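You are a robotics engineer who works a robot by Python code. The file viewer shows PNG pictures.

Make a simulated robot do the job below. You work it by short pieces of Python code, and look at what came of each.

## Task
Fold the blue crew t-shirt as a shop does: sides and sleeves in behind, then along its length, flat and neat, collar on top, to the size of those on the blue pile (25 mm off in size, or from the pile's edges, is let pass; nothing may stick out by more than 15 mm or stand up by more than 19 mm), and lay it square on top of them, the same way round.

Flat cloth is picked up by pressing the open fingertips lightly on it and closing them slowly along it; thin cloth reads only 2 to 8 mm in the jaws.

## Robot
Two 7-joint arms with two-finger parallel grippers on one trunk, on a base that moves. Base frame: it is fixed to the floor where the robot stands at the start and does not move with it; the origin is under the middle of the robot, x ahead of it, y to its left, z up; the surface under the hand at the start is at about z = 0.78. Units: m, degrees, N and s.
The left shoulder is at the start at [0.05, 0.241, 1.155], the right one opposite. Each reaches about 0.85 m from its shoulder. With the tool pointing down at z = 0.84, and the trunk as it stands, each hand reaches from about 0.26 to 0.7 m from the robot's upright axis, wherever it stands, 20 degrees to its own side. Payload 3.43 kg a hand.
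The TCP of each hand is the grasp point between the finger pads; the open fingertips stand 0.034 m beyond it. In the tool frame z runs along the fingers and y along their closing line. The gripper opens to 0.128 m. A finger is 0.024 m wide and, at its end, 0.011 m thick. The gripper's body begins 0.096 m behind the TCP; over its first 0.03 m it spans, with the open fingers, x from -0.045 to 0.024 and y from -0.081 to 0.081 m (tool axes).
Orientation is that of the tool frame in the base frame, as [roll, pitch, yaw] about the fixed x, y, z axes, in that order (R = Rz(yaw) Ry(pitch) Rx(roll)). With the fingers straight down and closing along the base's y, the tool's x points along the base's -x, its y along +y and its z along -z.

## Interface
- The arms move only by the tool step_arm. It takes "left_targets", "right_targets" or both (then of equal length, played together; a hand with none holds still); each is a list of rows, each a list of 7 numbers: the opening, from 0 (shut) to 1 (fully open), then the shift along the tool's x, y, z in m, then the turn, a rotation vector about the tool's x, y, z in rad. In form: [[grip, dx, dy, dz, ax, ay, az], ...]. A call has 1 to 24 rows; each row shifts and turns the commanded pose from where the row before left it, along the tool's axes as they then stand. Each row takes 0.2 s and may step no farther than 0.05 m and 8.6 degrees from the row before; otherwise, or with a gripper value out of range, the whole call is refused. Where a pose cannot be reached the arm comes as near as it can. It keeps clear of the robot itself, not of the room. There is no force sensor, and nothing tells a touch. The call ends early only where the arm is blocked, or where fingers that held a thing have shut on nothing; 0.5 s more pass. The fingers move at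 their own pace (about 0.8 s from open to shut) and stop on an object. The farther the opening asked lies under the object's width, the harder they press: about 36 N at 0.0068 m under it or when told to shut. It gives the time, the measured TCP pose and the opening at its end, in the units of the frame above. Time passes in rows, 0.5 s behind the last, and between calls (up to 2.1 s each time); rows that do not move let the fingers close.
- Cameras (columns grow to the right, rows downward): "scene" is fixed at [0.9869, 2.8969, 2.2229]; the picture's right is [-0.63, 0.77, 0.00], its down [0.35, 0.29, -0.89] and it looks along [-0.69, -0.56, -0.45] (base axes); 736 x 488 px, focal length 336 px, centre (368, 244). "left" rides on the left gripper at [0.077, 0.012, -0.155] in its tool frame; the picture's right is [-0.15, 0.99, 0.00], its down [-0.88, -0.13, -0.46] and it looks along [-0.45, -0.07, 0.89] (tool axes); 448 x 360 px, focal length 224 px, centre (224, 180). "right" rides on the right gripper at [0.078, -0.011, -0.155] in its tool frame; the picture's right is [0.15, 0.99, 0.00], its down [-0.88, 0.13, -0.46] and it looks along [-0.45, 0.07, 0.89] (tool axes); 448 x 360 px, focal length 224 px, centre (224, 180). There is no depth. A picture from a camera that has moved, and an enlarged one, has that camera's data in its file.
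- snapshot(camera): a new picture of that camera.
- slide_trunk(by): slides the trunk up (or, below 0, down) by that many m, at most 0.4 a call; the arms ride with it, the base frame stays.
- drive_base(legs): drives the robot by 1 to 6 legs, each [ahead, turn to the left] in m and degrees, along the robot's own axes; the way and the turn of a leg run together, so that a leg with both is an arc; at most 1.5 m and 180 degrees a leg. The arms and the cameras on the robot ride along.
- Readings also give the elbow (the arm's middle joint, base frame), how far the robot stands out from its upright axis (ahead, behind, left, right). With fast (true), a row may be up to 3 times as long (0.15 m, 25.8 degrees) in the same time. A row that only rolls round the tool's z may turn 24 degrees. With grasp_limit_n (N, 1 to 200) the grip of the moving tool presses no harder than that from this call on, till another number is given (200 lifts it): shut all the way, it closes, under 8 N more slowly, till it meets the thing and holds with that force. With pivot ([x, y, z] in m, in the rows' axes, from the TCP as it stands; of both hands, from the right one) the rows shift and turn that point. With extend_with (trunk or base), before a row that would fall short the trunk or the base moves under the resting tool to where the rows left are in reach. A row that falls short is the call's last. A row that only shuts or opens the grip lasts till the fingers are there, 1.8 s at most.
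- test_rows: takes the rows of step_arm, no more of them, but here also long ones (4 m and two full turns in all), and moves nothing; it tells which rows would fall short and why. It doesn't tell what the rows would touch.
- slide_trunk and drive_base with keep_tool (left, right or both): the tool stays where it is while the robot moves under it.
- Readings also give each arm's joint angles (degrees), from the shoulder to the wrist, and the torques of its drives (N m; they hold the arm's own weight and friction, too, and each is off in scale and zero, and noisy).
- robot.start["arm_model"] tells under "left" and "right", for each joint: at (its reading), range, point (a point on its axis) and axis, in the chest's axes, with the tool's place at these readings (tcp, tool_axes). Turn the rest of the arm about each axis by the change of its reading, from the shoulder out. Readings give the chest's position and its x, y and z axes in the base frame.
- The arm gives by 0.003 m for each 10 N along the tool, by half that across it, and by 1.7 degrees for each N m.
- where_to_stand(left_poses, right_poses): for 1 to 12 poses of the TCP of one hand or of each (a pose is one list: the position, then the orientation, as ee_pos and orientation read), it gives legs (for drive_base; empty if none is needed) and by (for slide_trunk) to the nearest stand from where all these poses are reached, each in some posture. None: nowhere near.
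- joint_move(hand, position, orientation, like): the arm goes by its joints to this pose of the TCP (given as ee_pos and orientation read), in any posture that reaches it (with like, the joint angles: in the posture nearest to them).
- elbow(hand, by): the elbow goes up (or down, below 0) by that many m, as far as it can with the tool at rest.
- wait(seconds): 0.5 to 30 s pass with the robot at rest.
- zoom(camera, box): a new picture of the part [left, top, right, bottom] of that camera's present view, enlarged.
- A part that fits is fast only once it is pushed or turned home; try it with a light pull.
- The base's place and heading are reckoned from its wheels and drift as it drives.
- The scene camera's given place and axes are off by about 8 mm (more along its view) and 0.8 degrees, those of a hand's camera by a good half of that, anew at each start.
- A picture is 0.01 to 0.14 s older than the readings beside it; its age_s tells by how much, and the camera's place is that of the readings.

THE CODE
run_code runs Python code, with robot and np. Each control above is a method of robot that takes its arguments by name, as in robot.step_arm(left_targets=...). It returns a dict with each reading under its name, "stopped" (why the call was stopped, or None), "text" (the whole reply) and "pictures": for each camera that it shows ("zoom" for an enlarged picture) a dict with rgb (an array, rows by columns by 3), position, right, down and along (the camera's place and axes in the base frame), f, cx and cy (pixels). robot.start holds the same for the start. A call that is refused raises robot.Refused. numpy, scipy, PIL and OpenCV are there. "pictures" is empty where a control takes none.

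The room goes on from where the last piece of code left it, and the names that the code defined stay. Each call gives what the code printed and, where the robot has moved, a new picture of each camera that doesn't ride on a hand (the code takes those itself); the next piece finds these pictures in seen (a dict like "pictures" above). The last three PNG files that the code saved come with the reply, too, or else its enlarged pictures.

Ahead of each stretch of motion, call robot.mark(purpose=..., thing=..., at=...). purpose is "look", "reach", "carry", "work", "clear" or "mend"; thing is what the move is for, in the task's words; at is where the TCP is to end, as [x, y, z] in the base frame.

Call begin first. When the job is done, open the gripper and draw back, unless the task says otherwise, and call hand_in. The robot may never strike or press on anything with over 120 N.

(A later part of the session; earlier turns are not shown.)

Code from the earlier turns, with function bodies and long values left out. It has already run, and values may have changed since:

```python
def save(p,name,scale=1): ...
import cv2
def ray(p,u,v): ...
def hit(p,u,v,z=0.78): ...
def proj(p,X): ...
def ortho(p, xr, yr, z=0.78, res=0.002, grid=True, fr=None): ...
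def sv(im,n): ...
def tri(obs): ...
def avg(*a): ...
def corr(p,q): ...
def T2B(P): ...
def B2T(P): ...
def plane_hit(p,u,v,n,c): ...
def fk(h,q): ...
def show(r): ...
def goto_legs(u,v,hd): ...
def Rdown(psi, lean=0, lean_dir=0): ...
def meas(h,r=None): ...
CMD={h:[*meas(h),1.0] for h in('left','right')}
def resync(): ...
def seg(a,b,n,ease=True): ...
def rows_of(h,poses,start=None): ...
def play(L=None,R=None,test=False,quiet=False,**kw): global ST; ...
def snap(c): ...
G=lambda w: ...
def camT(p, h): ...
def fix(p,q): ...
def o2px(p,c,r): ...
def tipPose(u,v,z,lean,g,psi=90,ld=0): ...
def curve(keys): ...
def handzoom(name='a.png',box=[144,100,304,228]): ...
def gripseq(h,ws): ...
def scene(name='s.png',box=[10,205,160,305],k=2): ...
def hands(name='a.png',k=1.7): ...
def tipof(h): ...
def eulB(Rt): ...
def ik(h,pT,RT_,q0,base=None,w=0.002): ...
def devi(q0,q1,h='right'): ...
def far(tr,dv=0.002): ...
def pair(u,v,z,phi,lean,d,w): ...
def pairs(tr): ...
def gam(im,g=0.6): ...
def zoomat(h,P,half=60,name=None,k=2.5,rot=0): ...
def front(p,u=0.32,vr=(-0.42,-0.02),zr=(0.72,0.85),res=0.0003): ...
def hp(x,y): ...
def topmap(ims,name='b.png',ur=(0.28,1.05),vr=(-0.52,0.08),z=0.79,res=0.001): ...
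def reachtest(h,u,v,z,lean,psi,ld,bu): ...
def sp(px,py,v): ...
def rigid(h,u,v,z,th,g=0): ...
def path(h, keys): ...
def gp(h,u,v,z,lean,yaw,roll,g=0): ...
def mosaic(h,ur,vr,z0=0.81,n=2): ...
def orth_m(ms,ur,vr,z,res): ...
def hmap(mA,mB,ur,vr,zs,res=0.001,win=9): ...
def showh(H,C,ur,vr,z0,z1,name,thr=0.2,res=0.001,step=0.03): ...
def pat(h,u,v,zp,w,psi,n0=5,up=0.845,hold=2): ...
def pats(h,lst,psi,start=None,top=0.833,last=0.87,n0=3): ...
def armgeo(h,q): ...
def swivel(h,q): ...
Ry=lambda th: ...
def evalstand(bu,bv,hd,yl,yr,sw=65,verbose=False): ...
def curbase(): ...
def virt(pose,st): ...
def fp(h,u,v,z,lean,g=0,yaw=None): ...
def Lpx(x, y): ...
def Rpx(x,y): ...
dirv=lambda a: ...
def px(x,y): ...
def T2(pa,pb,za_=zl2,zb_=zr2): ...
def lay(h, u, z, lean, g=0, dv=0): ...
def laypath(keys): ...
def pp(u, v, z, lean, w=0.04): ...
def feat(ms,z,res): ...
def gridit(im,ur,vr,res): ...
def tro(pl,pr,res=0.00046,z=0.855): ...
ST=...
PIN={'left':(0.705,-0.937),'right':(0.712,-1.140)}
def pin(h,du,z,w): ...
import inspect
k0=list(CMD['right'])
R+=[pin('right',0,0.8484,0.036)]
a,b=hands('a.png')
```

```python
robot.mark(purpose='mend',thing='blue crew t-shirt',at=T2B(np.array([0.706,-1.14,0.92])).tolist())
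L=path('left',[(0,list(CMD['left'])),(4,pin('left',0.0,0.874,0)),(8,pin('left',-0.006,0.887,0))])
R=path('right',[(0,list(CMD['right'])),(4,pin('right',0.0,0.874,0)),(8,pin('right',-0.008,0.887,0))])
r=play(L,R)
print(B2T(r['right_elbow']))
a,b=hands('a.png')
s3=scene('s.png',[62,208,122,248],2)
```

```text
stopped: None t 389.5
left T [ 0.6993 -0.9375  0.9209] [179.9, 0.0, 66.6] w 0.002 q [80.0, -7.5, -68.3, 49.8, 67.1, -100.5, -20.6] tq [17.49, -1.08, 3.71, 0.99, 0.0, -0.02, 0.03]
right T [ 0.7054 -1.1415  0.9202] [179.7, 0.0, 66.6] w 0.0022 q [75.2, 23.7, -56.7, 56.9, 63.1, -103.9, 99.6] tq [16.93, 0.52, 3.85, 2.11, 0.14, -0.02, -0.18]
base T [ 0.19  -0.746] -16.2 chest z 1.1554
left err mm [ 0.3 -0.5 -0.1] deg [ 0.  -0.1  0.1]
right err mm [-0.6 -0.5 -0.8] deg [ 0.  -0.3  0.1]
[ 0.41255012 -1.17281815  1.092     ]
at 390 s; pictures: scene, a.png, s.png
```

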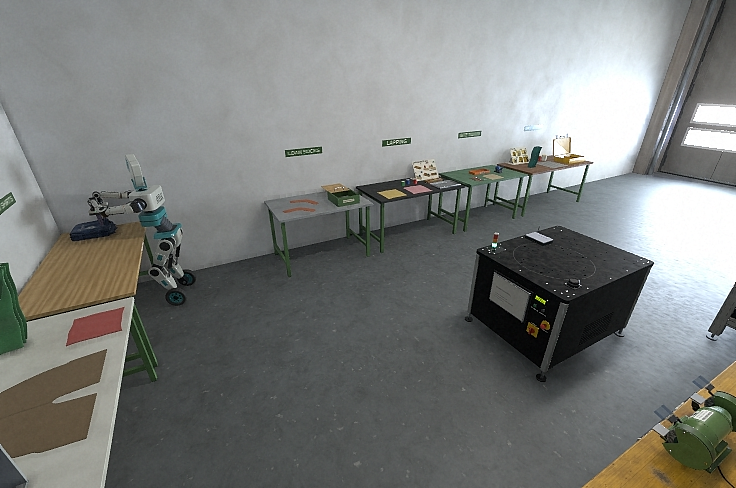

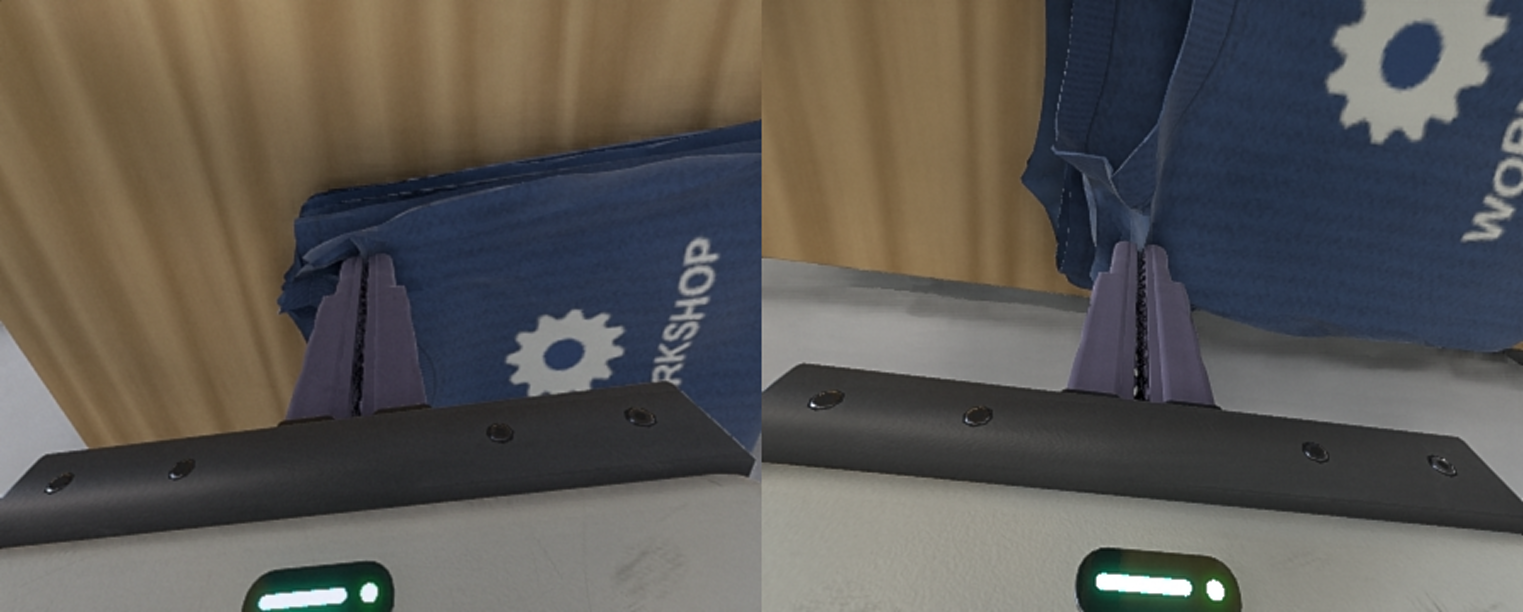

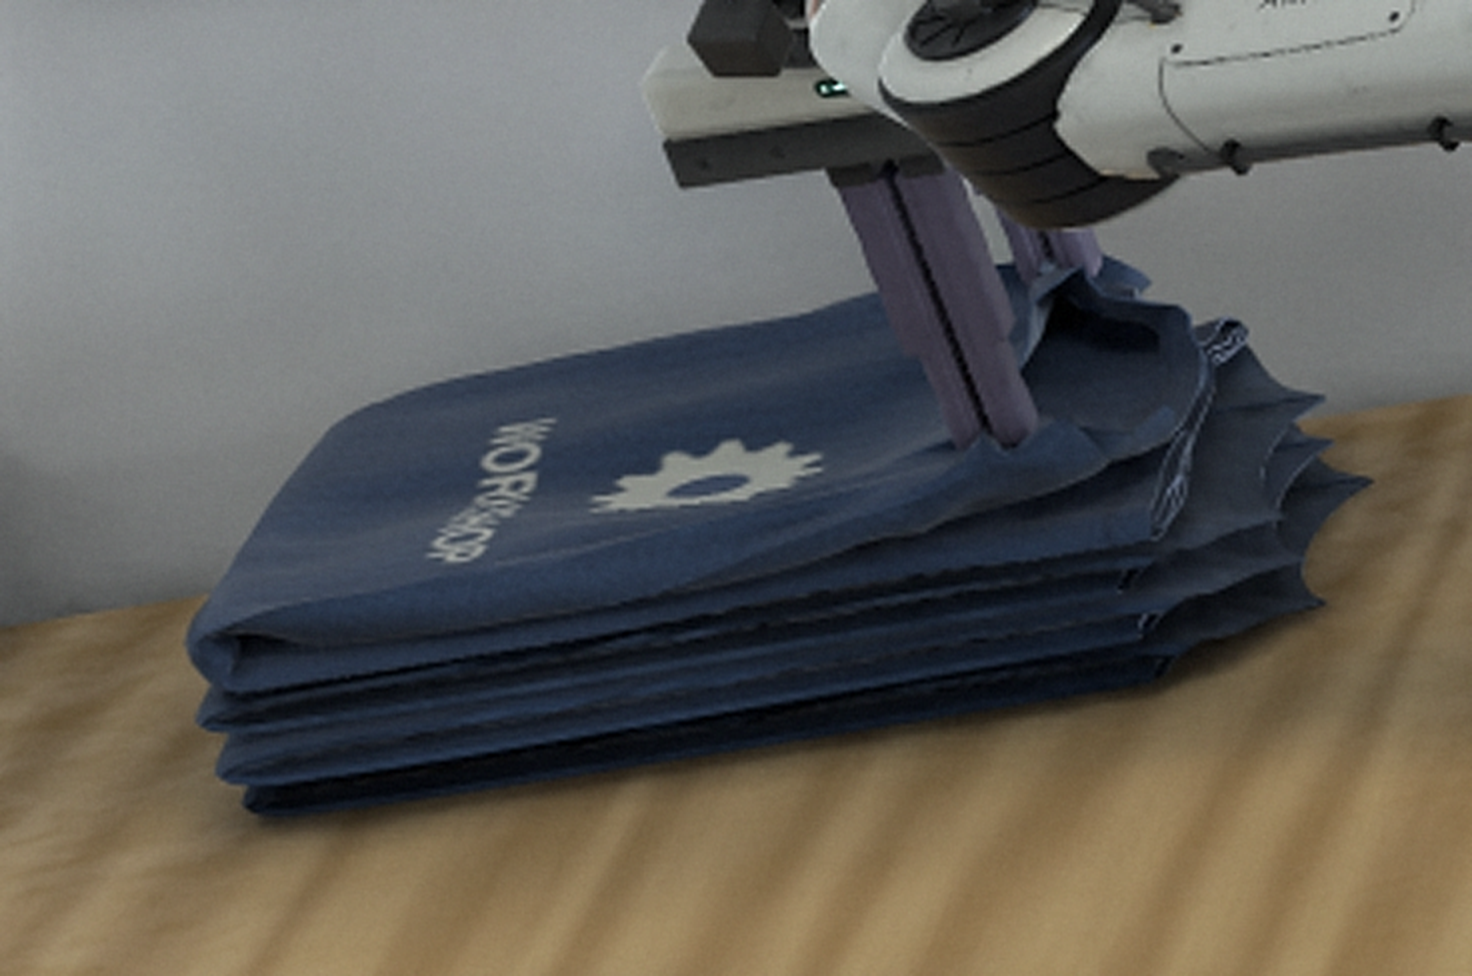

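```python
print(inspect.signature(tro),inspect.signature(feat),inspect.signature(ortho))
def ray(p,x,y):
    d=np.array(p['along'])+np.array(p['right'])*(x-p['cx'])/p['f']+np.array(p['down'])*(y-p['cy'])/p['f']
    o=B2T(np.array(p['position']));e=B2T(np.array(p['position'])+d)-o
    return o,e/np.linalg.norm(e)
def tri2(rs):
    A=np.zeros((3,3));bb=np.zeros(3)
    for o,d in rs:
        M=np.eye(3)-np.outer(d,d);A+=M;bb+=M@o
    P=np.linalg.solve(A,bb);return P,[round(1000*np.linalg.norm(np.cross(P-o,d)),1) for o,d in rs]
print(tri2([ray(a,563/1.7,353.5/1.7),ray(b,1412/1.7-448,54/1.7)]))
topmap([a,b],ur=(0.58,1.02),vr=(-1.24,-0.86),res=0.0007,z=0.865)
```

```text
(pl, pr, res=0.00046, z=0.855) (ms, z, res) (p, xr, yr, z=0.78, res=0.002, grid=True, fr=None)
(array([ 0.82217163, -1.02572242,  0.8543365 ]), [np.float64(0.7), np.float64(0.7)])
at 390 s; pictures: b.png
```

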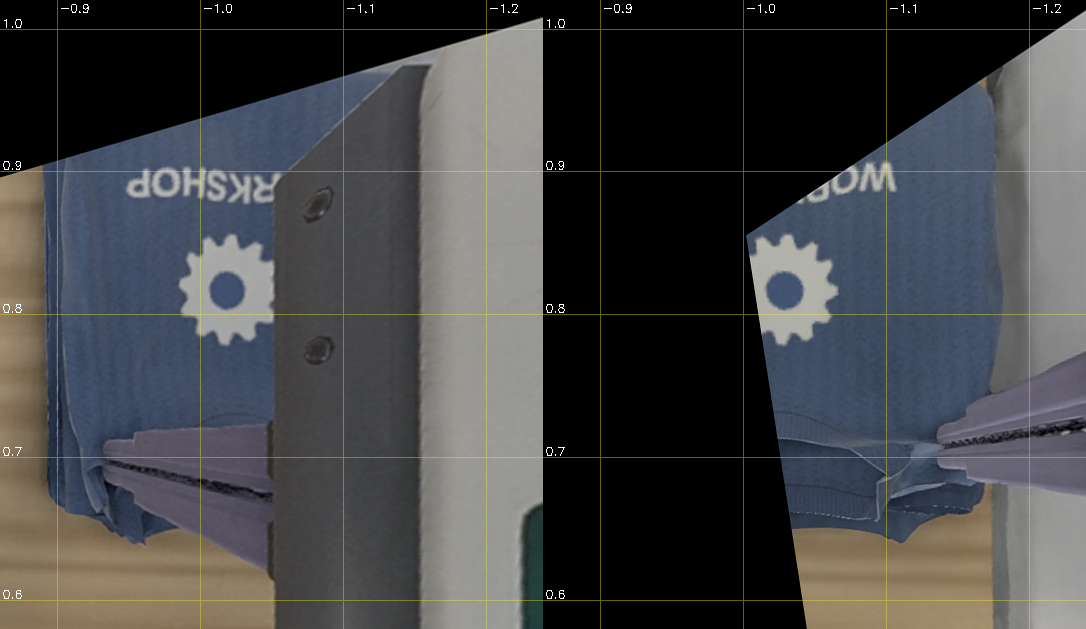

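```python
robot.mark(purpose='mend',thing='blue crew t-shirt',at=T2B(np.array([0.696,-1.14,0.922])).tolist())
L=path('left',[(0,list(CMD['left'])),(5,pin('left',-0.0135,0.889,0))])
R=path('right',[(0,list(CMD['right'])),(5,pin('right',-0.0185,0.889,0))])
r=play(L,R)
print(B2T(r['right_elbow']))
a,b=hands('a.png')
s4=scene('s.png',[62,208,122,248],2)
topmap([a,b],ur=(0.58,1.02),vr=(-1.24,-0.86),res=0.0007,z=0.855)
```

```text
stopped: None t 390.9
left T [ 0.6915 -0.9375  0.9222] [179.9, 0.0, 66.6] w 0.002 q [79.5, -6.9, -68.1, 52.5, 67.1, -101.3, -18.7] tq [16.58, -0.9, 3.87, 1.24, -0.02, -0.04, 0.05]
right T [ 0.6959 -1.1413  0.9221] [179.8, -0.1, 66.6] w 0.0022 q [74.2, 25.5, -56.1, 60.8, 63.6, -105.0, 101.2] tq [16.53, 0.9, 4.29, 2.45, 0.11, -0.07, -0.18]
base T [ 0.19  -0.746] -16.2 chest z 1.1554
left err mm [-0.  -0.5 -0.8] deg [ 0.  -0.1  0.1]
right err mm [ 0.4 -0.3 -0.9] deg [ 0.1 -0.2  0.1]
[ 0.40537792 -1.18139483  1.088     ]
at 391 s; pictures: scene, a.png, s.png, b.png
```

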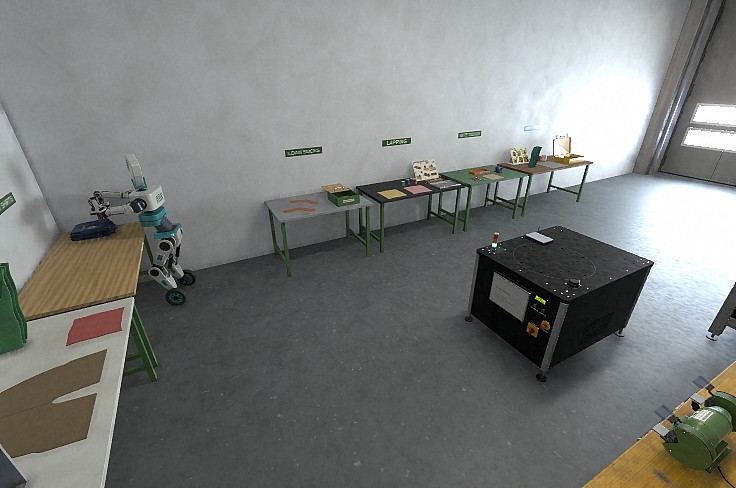

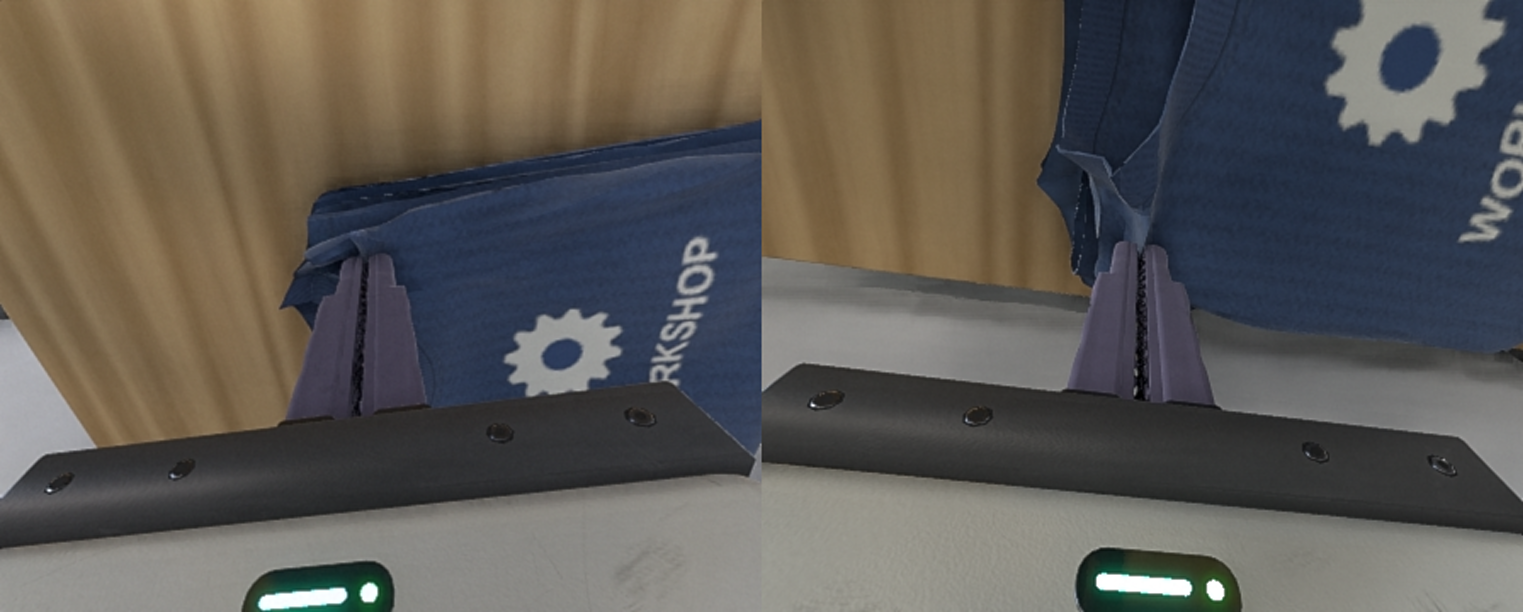

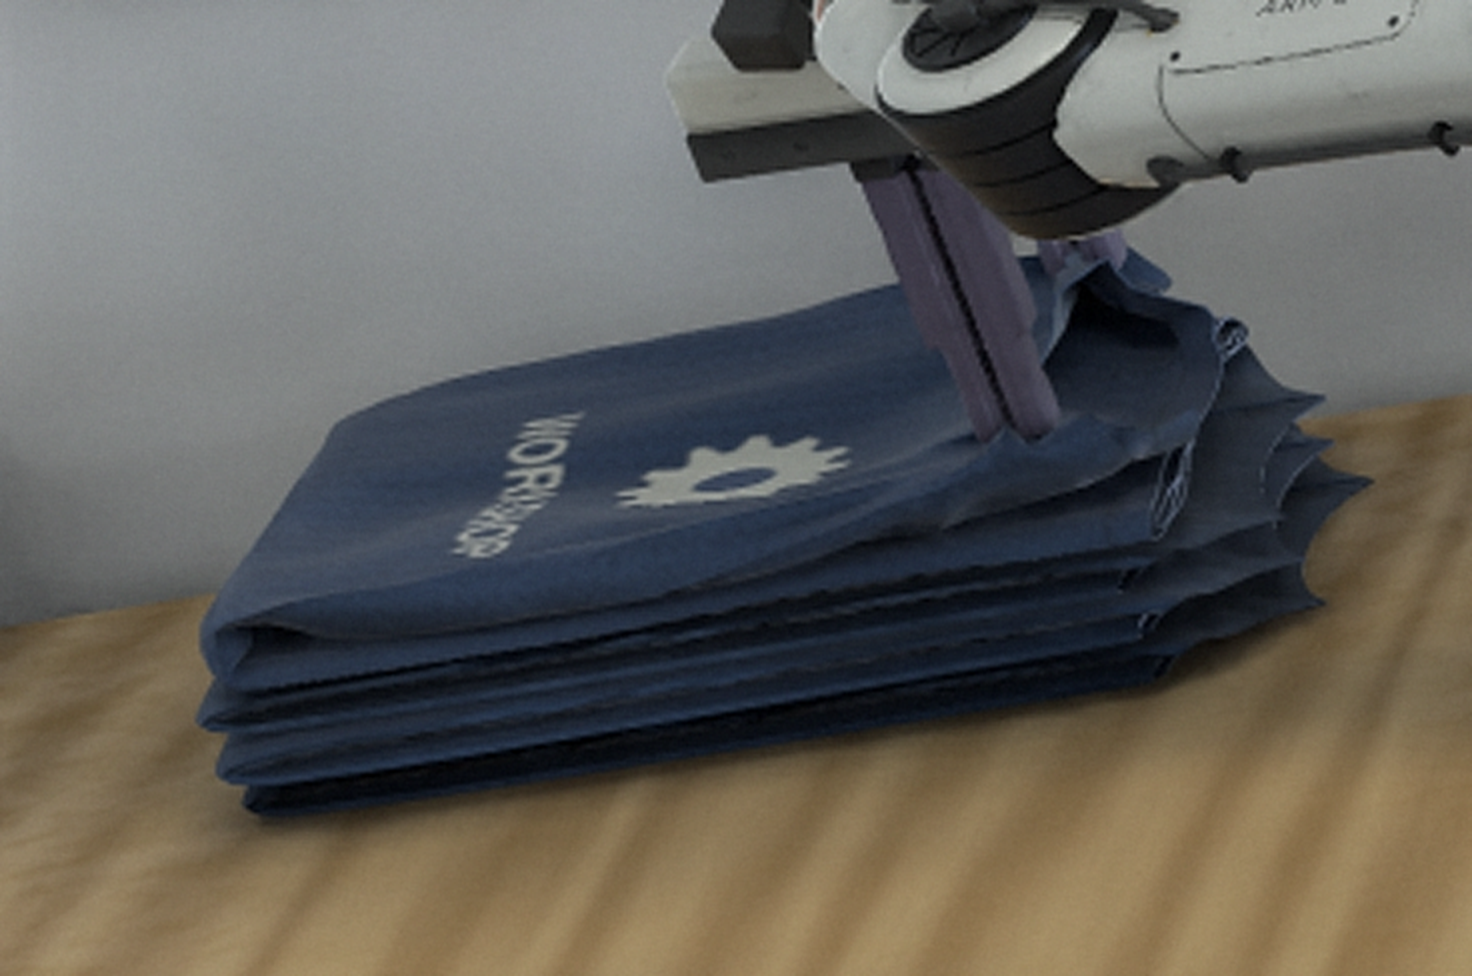

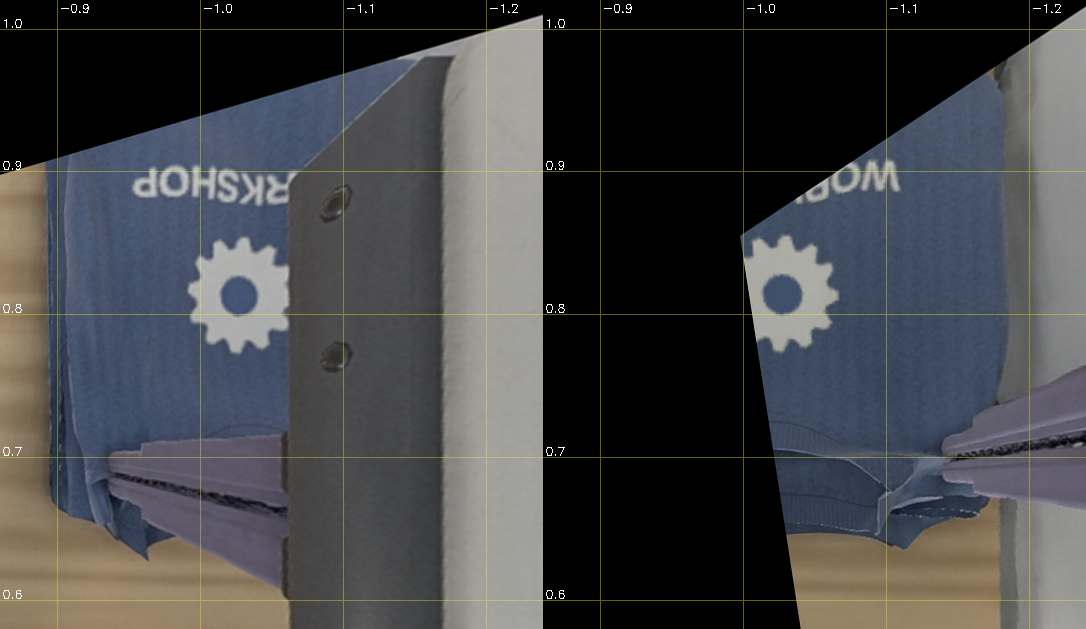

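```python
robot.mark(purpose='mend',thing='blue crew t-shirt',at=T2B(np.array([0.691,-1.141,0.885])).tolist())
r=robot.drive_base(legs=[[-0.03,0]],keep_tool='both');ST=r;show(r);print(B2T(r['right_elbow']))
old={h:list(CMD[h]) for h in CMD};resync()
for h in CMD: print(h,np.round((CMD[h][0]-old[h][0])*1000,1))
def pinl(h,u,z,w,lean): return tipPose(u,PIN[h][1],z,lean,G(w),90,0)
L=path('left',[(0,list(CMD['left'])),(7,pinl('left',0.6895,0.8535,0,4))])
R=path('right',[(0,list(CMD['right'])),(7,pinl('right',0.693,0.8535,0,4))])
t=play(L,R,test=True)
if 'every row' in t['text']:
    r=play(L,R)
    print(B2T(r['right_elbow']))
a,b=hands('a.png')
s4=scene('s.png',[62,208,122,248],2)
topmap([a,b],ur=(0.58,1.02),vr=(-1.24,-0.86),res=0.0007,z=0.855)
```

```text
stopped: None t 392.9
left T [ 0.6928 -0.9363  0.9225] [179.9, 0.0, 66.8] w 0.002 q [82.6, -12.4, -67.8, 36.9, 66.4, -98.0, -27.5] tq [17.98, -1.25, 2.73, 1.25, -0.08, 0.15, 0.01]
right T [ 0.6969 -1.1397  0.9216] [179.8, 0.0, 66.7] w 0.0022 q [78.0, 19.5, -57.2, 46.6, 61.5, -101.9, 94.5] tq [17.32, 1.38, 3.59, 2.91, 0.11, 0.04, -0.07]
base T [ 0.161 -0.737] -16.2 chest z 1.1554
[ 0.40005512 -1.14662893  1.104     ]
left [ 1.3  0.7 -0.5]
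right [ 1.4  1.3 -1.4]
every row is in reach
stopped: None t 395.5
left T [ 0.6875 -0.9377  0.8877] [176.2, 0.3, 66.6] w 0.002 q [77.7, -9.6, -70.3, 45.4, 62.6, -94.7, -22.6] tq [17.04, -1.2, 3.22, 1.76, -0.18, 0.2, 0.09]
right T [ 0.6909 -1.1407  0.8882] [176.1, 0.0, 66.7] w 0.0022 q [71.7, 24.2, -55.9, 56.2, 60.5, -97.3, 97.9] tq [17.46, 1.44, 4.06, 2.58, 0.07, 0.04, -0.09]
base T [ 0.161 -0.737] -16.2 chest z 1.1554
left err mm [ 0.4 -0.7  0.3] deg [-0.3  0.2  0.1]
right err mm [0.3 0.3 0.8] deg [-0.   0.1  0.2]
[ 0.37889356 -1.16566019  1.075     ]
at 396 s; pictures: scene, a.png, s.png, b.png
```

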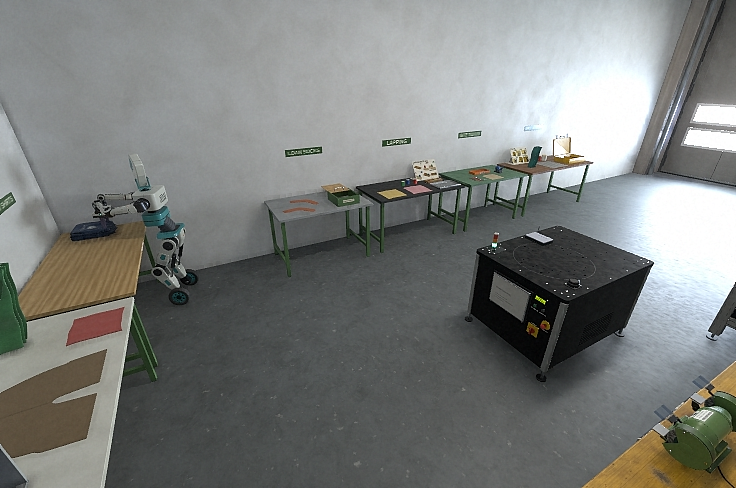

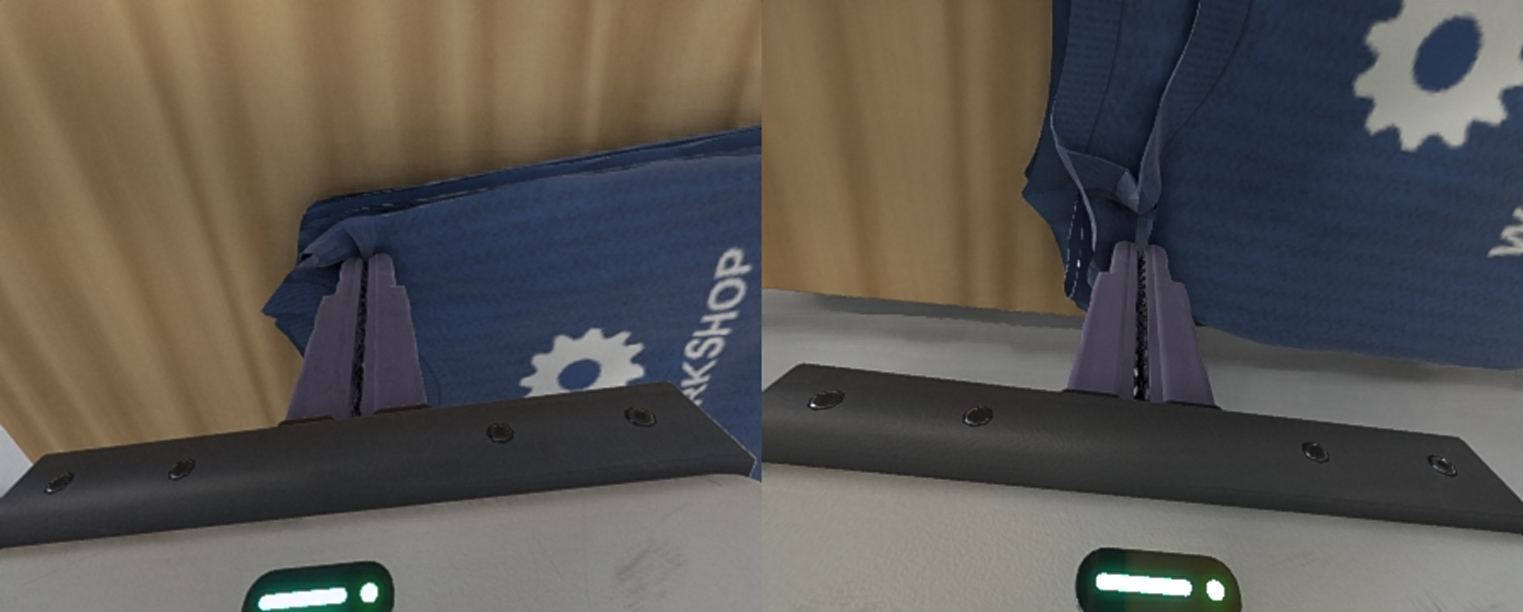

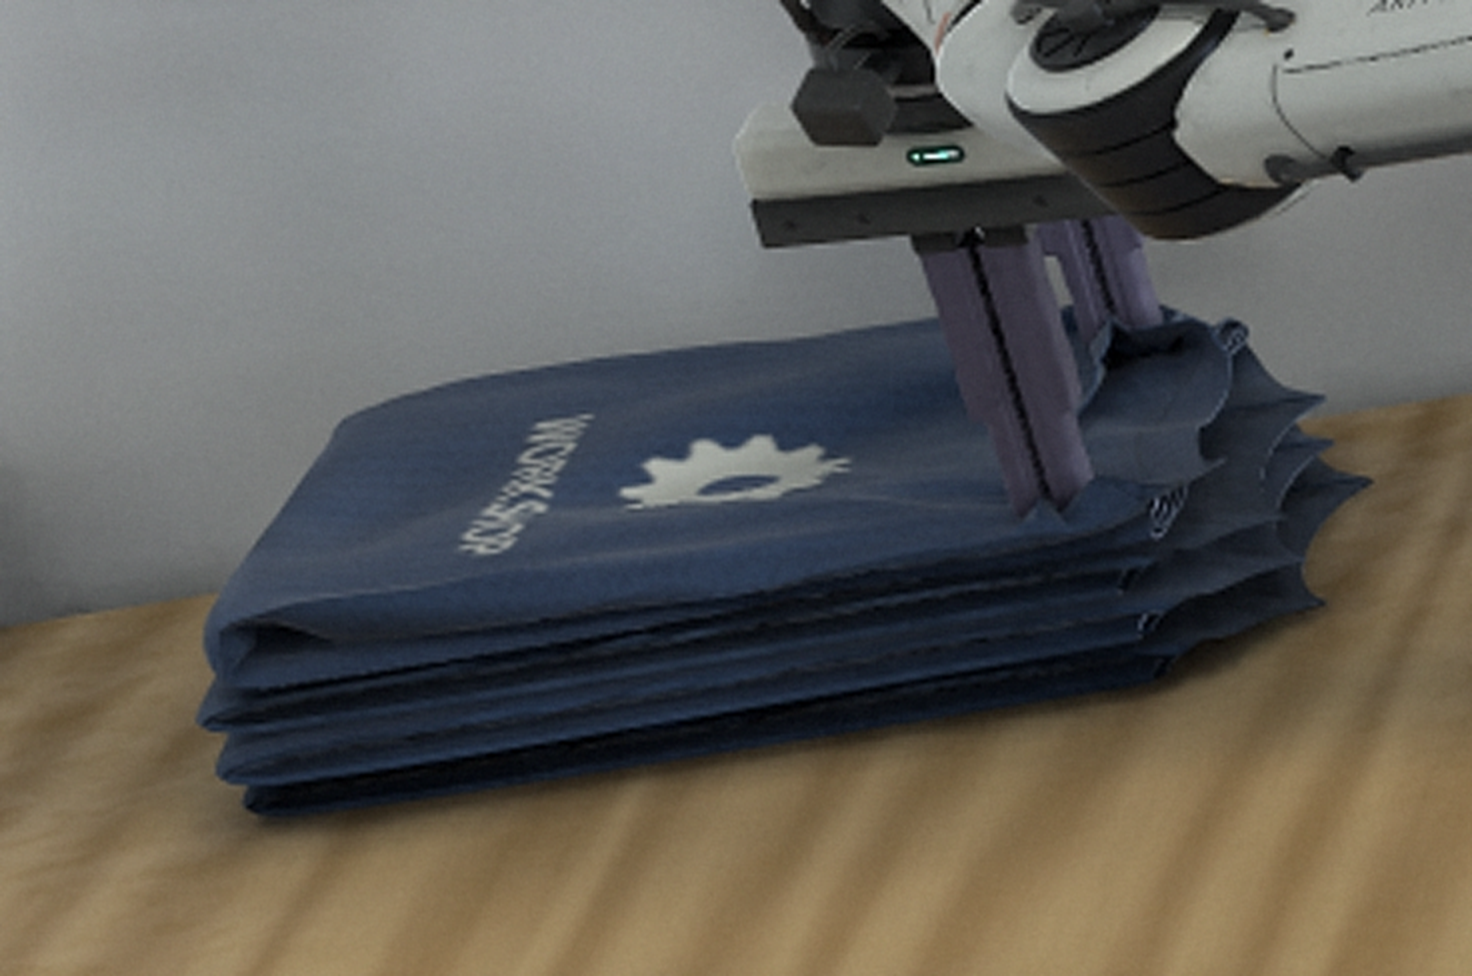

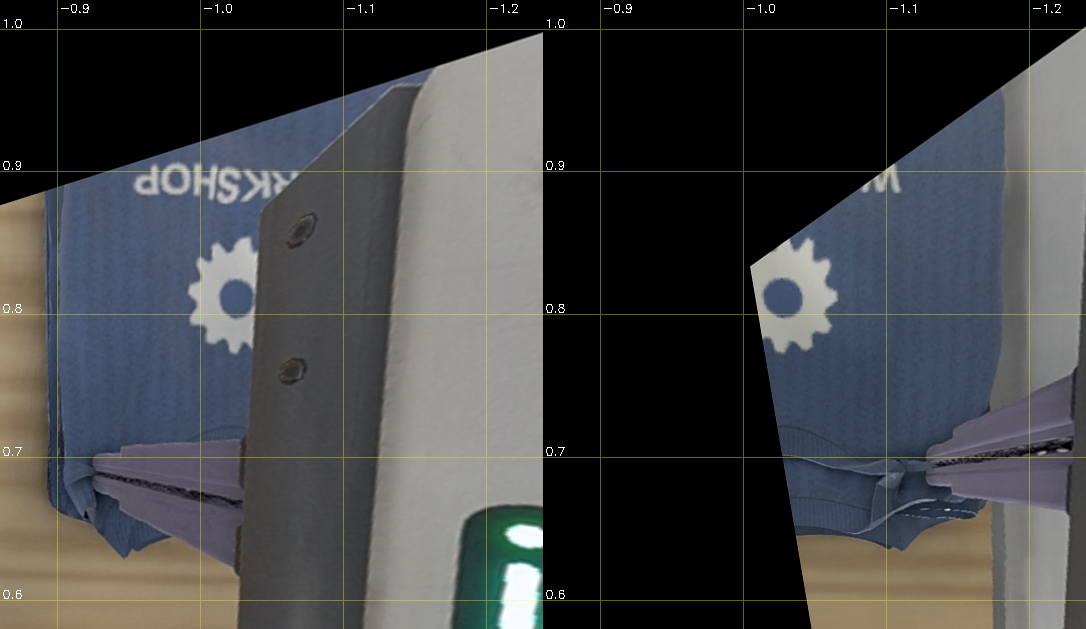

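```python
robot.mark(purpose='mend',thing='blue crew t-shirt',at=T2B(np.array([0.679,-1.141,0.884])).tolist())
U0={'left':0.6895,'right':0.693};Z0={'left':0.8490,'right':0.8487}
def sw(h,w,dz=0): return pinl(h,U0[h]-max(w-0.002,0)/2,Z0[h]+0.07*(w/2+0.008)+dz,w,4)
P={}
for h in CMD:
    P[h]=seg(list(CMD[h]),sw(h,0),2)+[sw(h,w) for w in (0.012,0.012,0.016,0.020,0.024,0.028)]
    # the fingers lag a little behind the arm
    P[h][2][0]=sw(h,0.004)[0]
r=play(P['left'],P['right'])
print(B2T(r['right_elbow']))
a,b=hands('a.png')
s4=scene('s.png',[62,208,122,248],2)
topmap([a,b],ur=(0.58,1.02),vr=(-1.24,-0.86),res=0.0007,z=0.855)
```

```text
stopped: None t 397.6
left T [ 0.6746 -0.937   0.8845] [175.8, 0.3, 66.6] w 0.0275 q [76.3, -8.1, -70.5, 51.0, 61.9, -95.7, -19.2] tq [15.13, -1.69, 3.36, 1.49, 0.21, 0.0, 0.03]
right T [ 0.6775 -1.1416  0.8846] [176.0, 0.0, 66.7] w 0.0282 q [69.6, 26.8, -55.3, 61.6, 60.8, -98.1, 99.8] tq [16.08, 1.39, 4.15, 2.39, 0.1, 0.06, -0.07]
base T [ 0.161 -0.737] -16.2 chest z 1.1554
left err mm [0.5 0.  0. ] deg [-0.3 -0.2  0.1]
right err mm [-0.1 -0.6  0.4] deg [-0.  -0.   0.2]
[ 0.36713714 -1.1762331   1.067     ]
at 398 s; pictures: scene, a.png, s.png, b.png
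```

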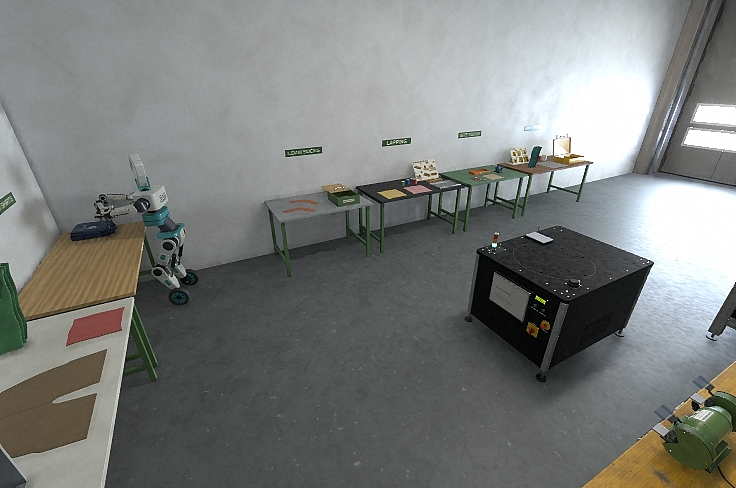

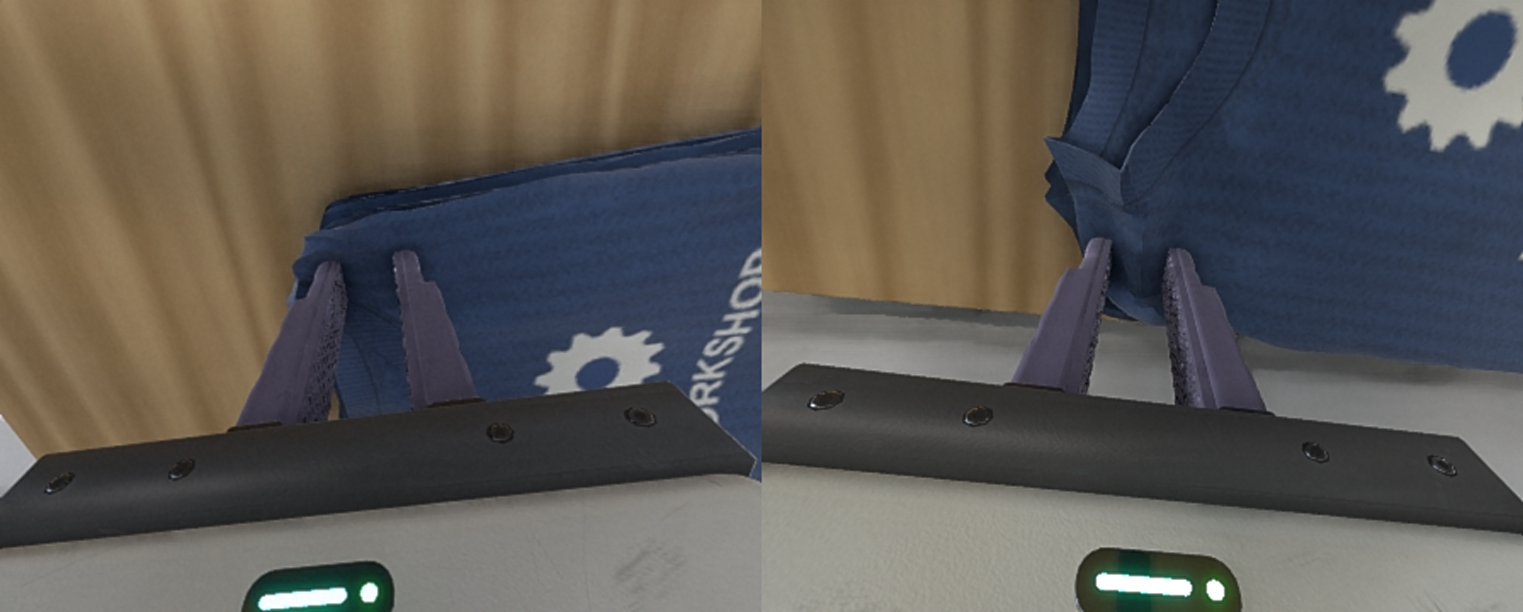

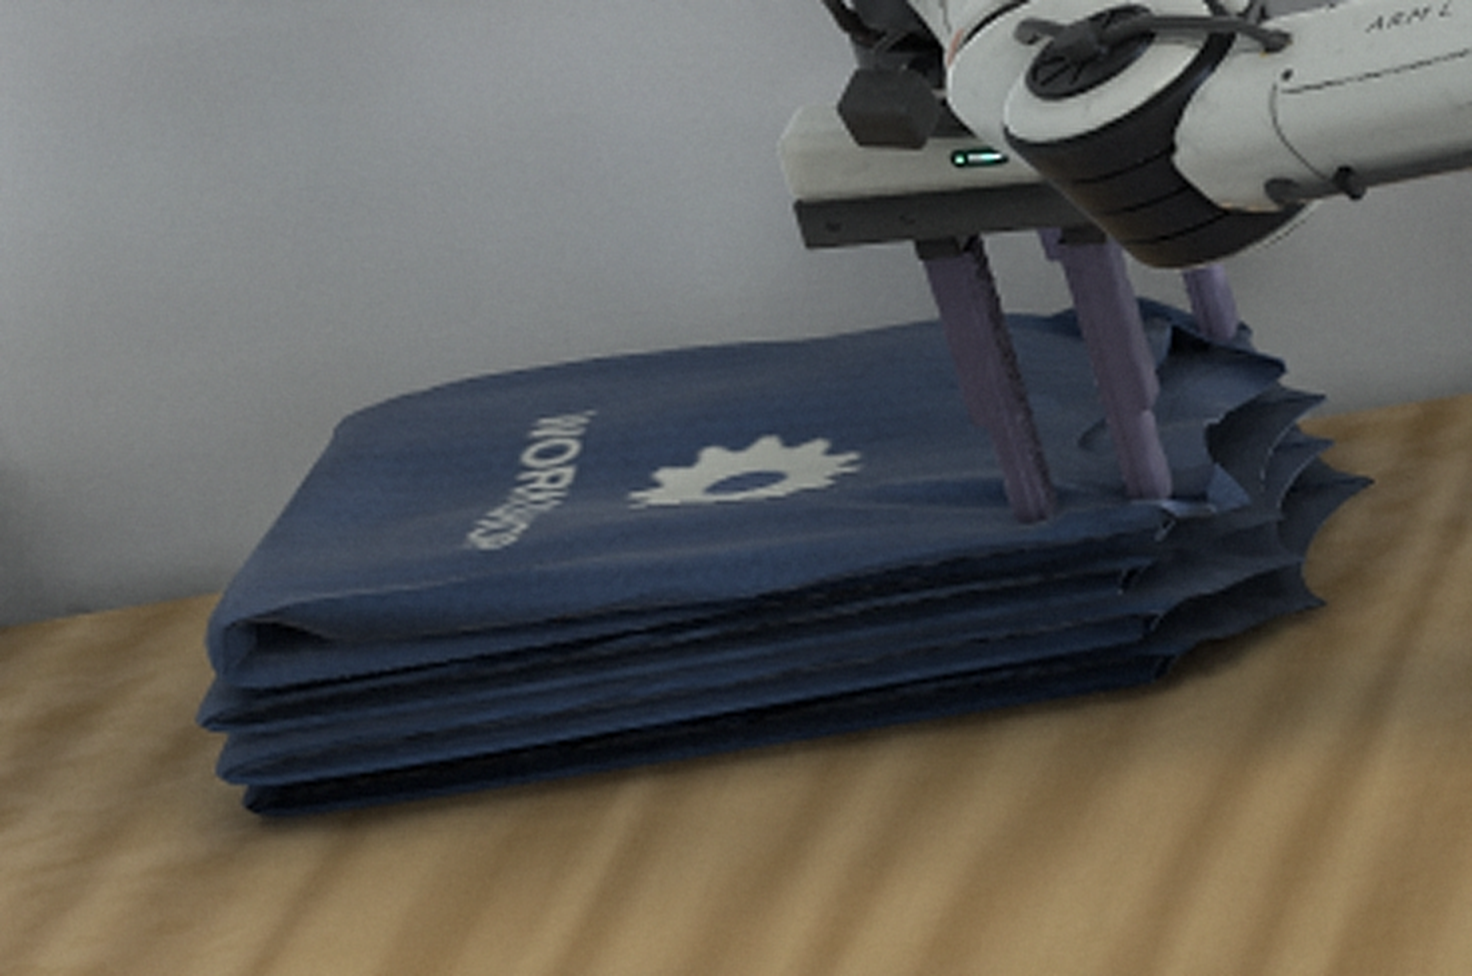

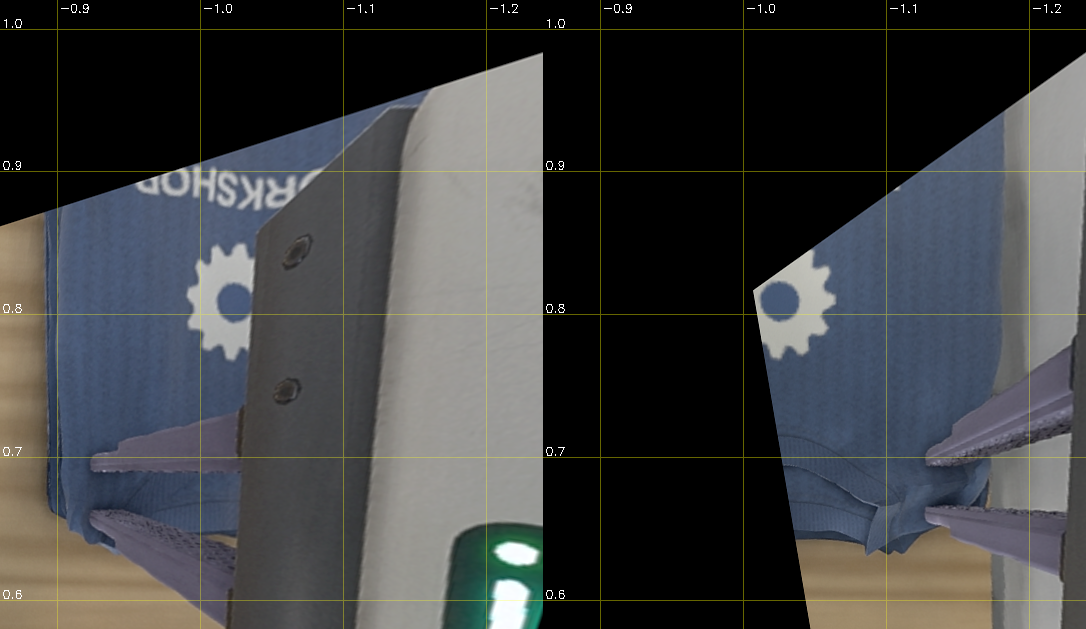

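```python
robot.mark(purpose='clear',thing='blue crew t-shirt',at=T2B(np.array([0.69,-1.141,0.95])).tolist())
L=path('left',[(0,list(CMD['left'])),(2,pinl('left',0.676,0.872,0.028,4)),(6,pinl('left',0.685,0.925,0.028,2))])
R=path('right',[(0,list(CMD['right'])),(2,pinl('right',0.680,0.872,0.028,4)),(6,pinl('right',0.695,0.915,0.028,2))])
r=play(L,R)
print(B2T(r['right_elbow']))
a,b=hands('a.png')
s4=scene('s.png',[62,208,122,248],2)
topmap([a,b],ur=(0.58,1.02),vr=(-1.24,-0.86),res=0.0007,z=0.855)
```

```text
stopped: None t 399.3
left T [ 0.6841 -0.9374  0.9585] [177.9, -0.1, 66.6] w 0.0275 q [84.5, -11.1, -65.6, 43.2, 65.3, -102.2, -23.8] tq [17.64, -0.64, 3.14, 1.73, -0.2, 0.1, 0.08]
right T [ 0.6937 -1.1418  0.9503] [178.0, 0.1, 66.6] w 0.0282 q [78.9, 21.4, -54.6, 51.2, 61.0, -104.6, 96.1] tq [17.2, 1.24, 3.73, 3.27, 0.06, 0.22, -0.04]
base T [ 0.161 -0.737] -16.2 chest z 1.1553
left err mm [ 0.3 -0.4 -0.5] deg [ 0.1 -0.1  0.1]
right err mm [-0.1 -0.8  1.3] deg [-0.1 -0.   0.1]
[ 0.39511585 -1.15532397  1.11      ]
at 399 s; pictures: scene, a.png, s.png, b.png
```

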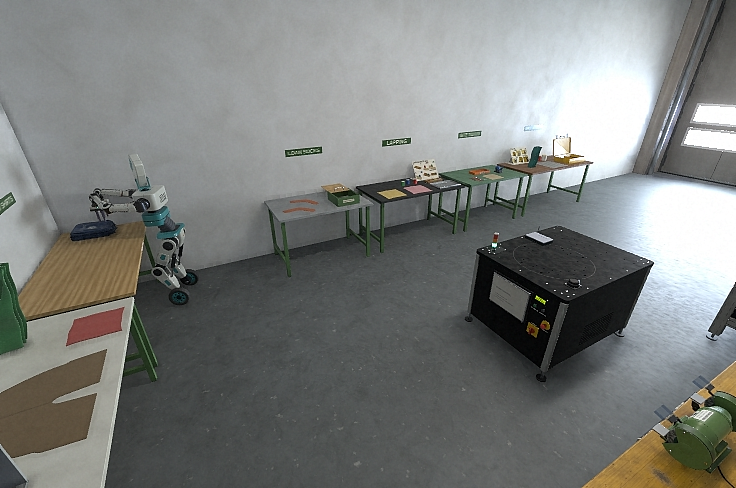

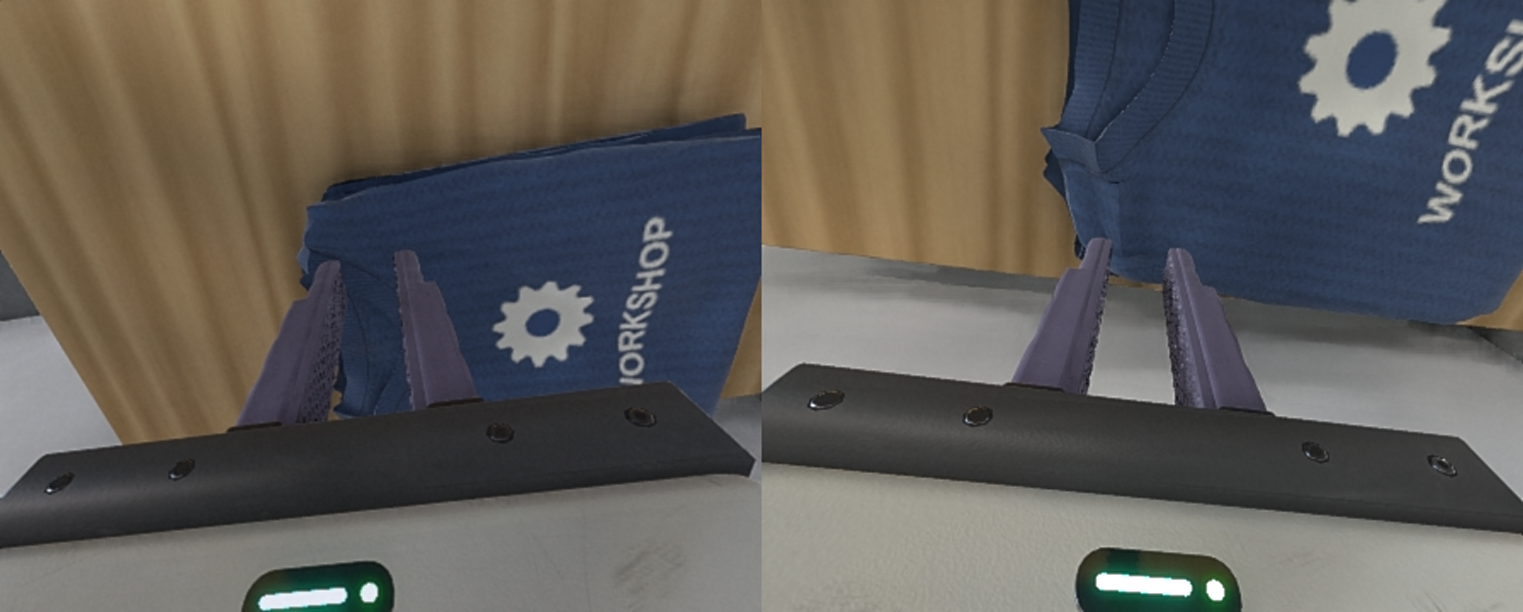

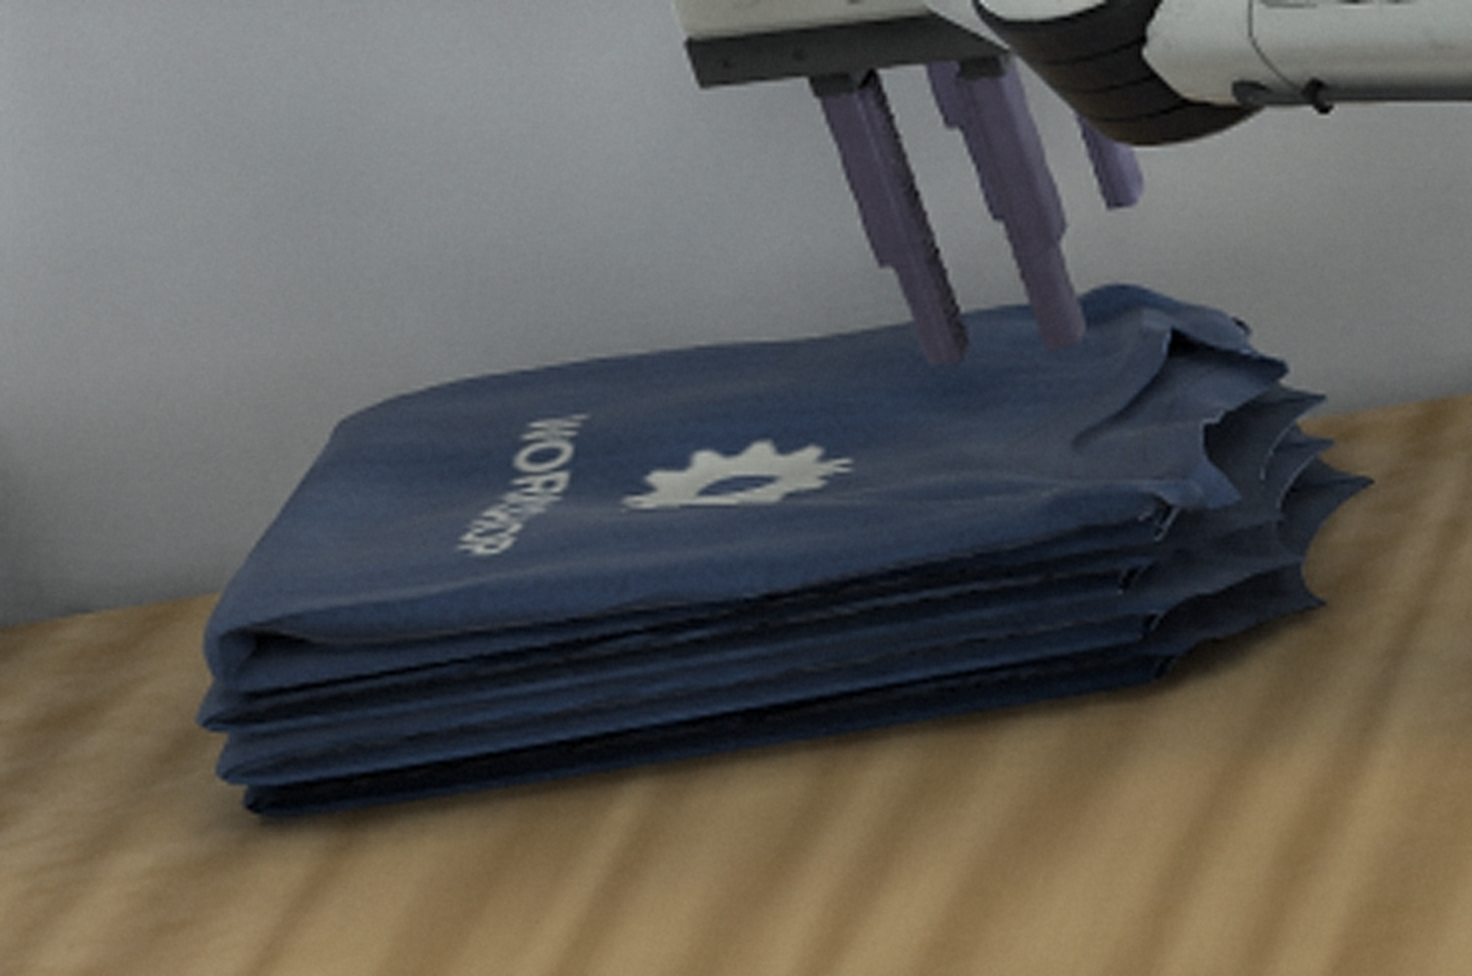

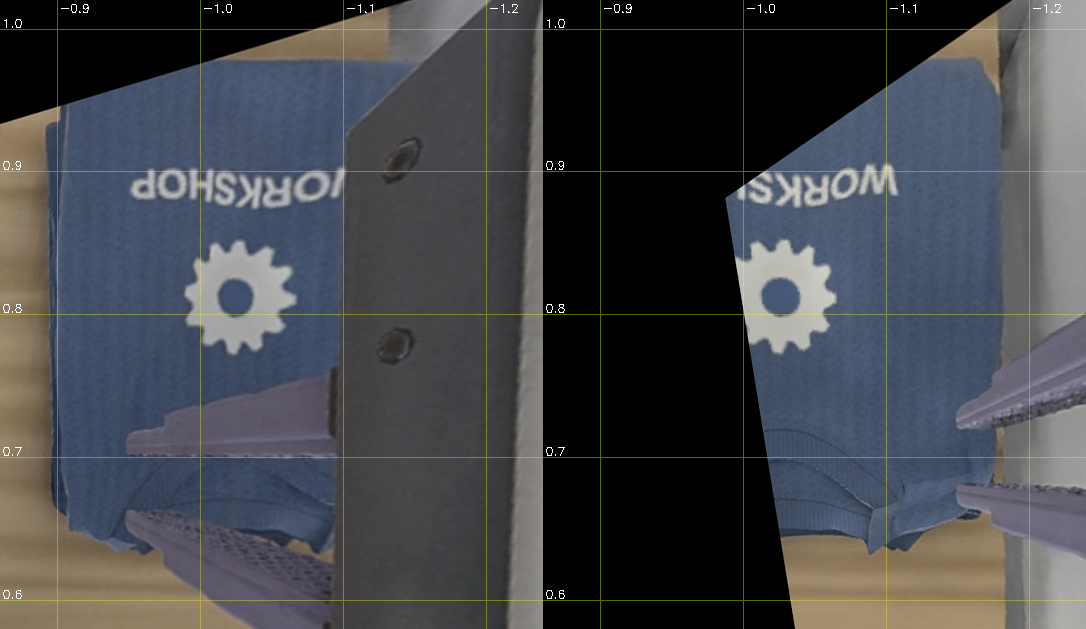

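```python
zr=robot.zoom(camera='right',box=[130,0,290,190])['pictures']['zoom'];sv(cv2.resize(gam(zr['rgb'],0.6),None,fx=2,fy=2,interpolation=cv2.INTER_CUBIC).astype(np.uint8),'a.png')
zl=robot.zoom(camera='left',box=[150,90,280,260])['pictures']['zoom'];sv(cv2.resize(gam(zl['rgb'],0.6),None,fx=2,fy=2,interpolation=cv2.INTER_CUBIC).astype(np.uint8),'b.png')
s5=scene('s.png',[98,216,120,236],2)
print(zr['rgb'].shape)
```

```text
(360, 448, 3)
at 399 s; pictures: a.png, b.png, s.png
```

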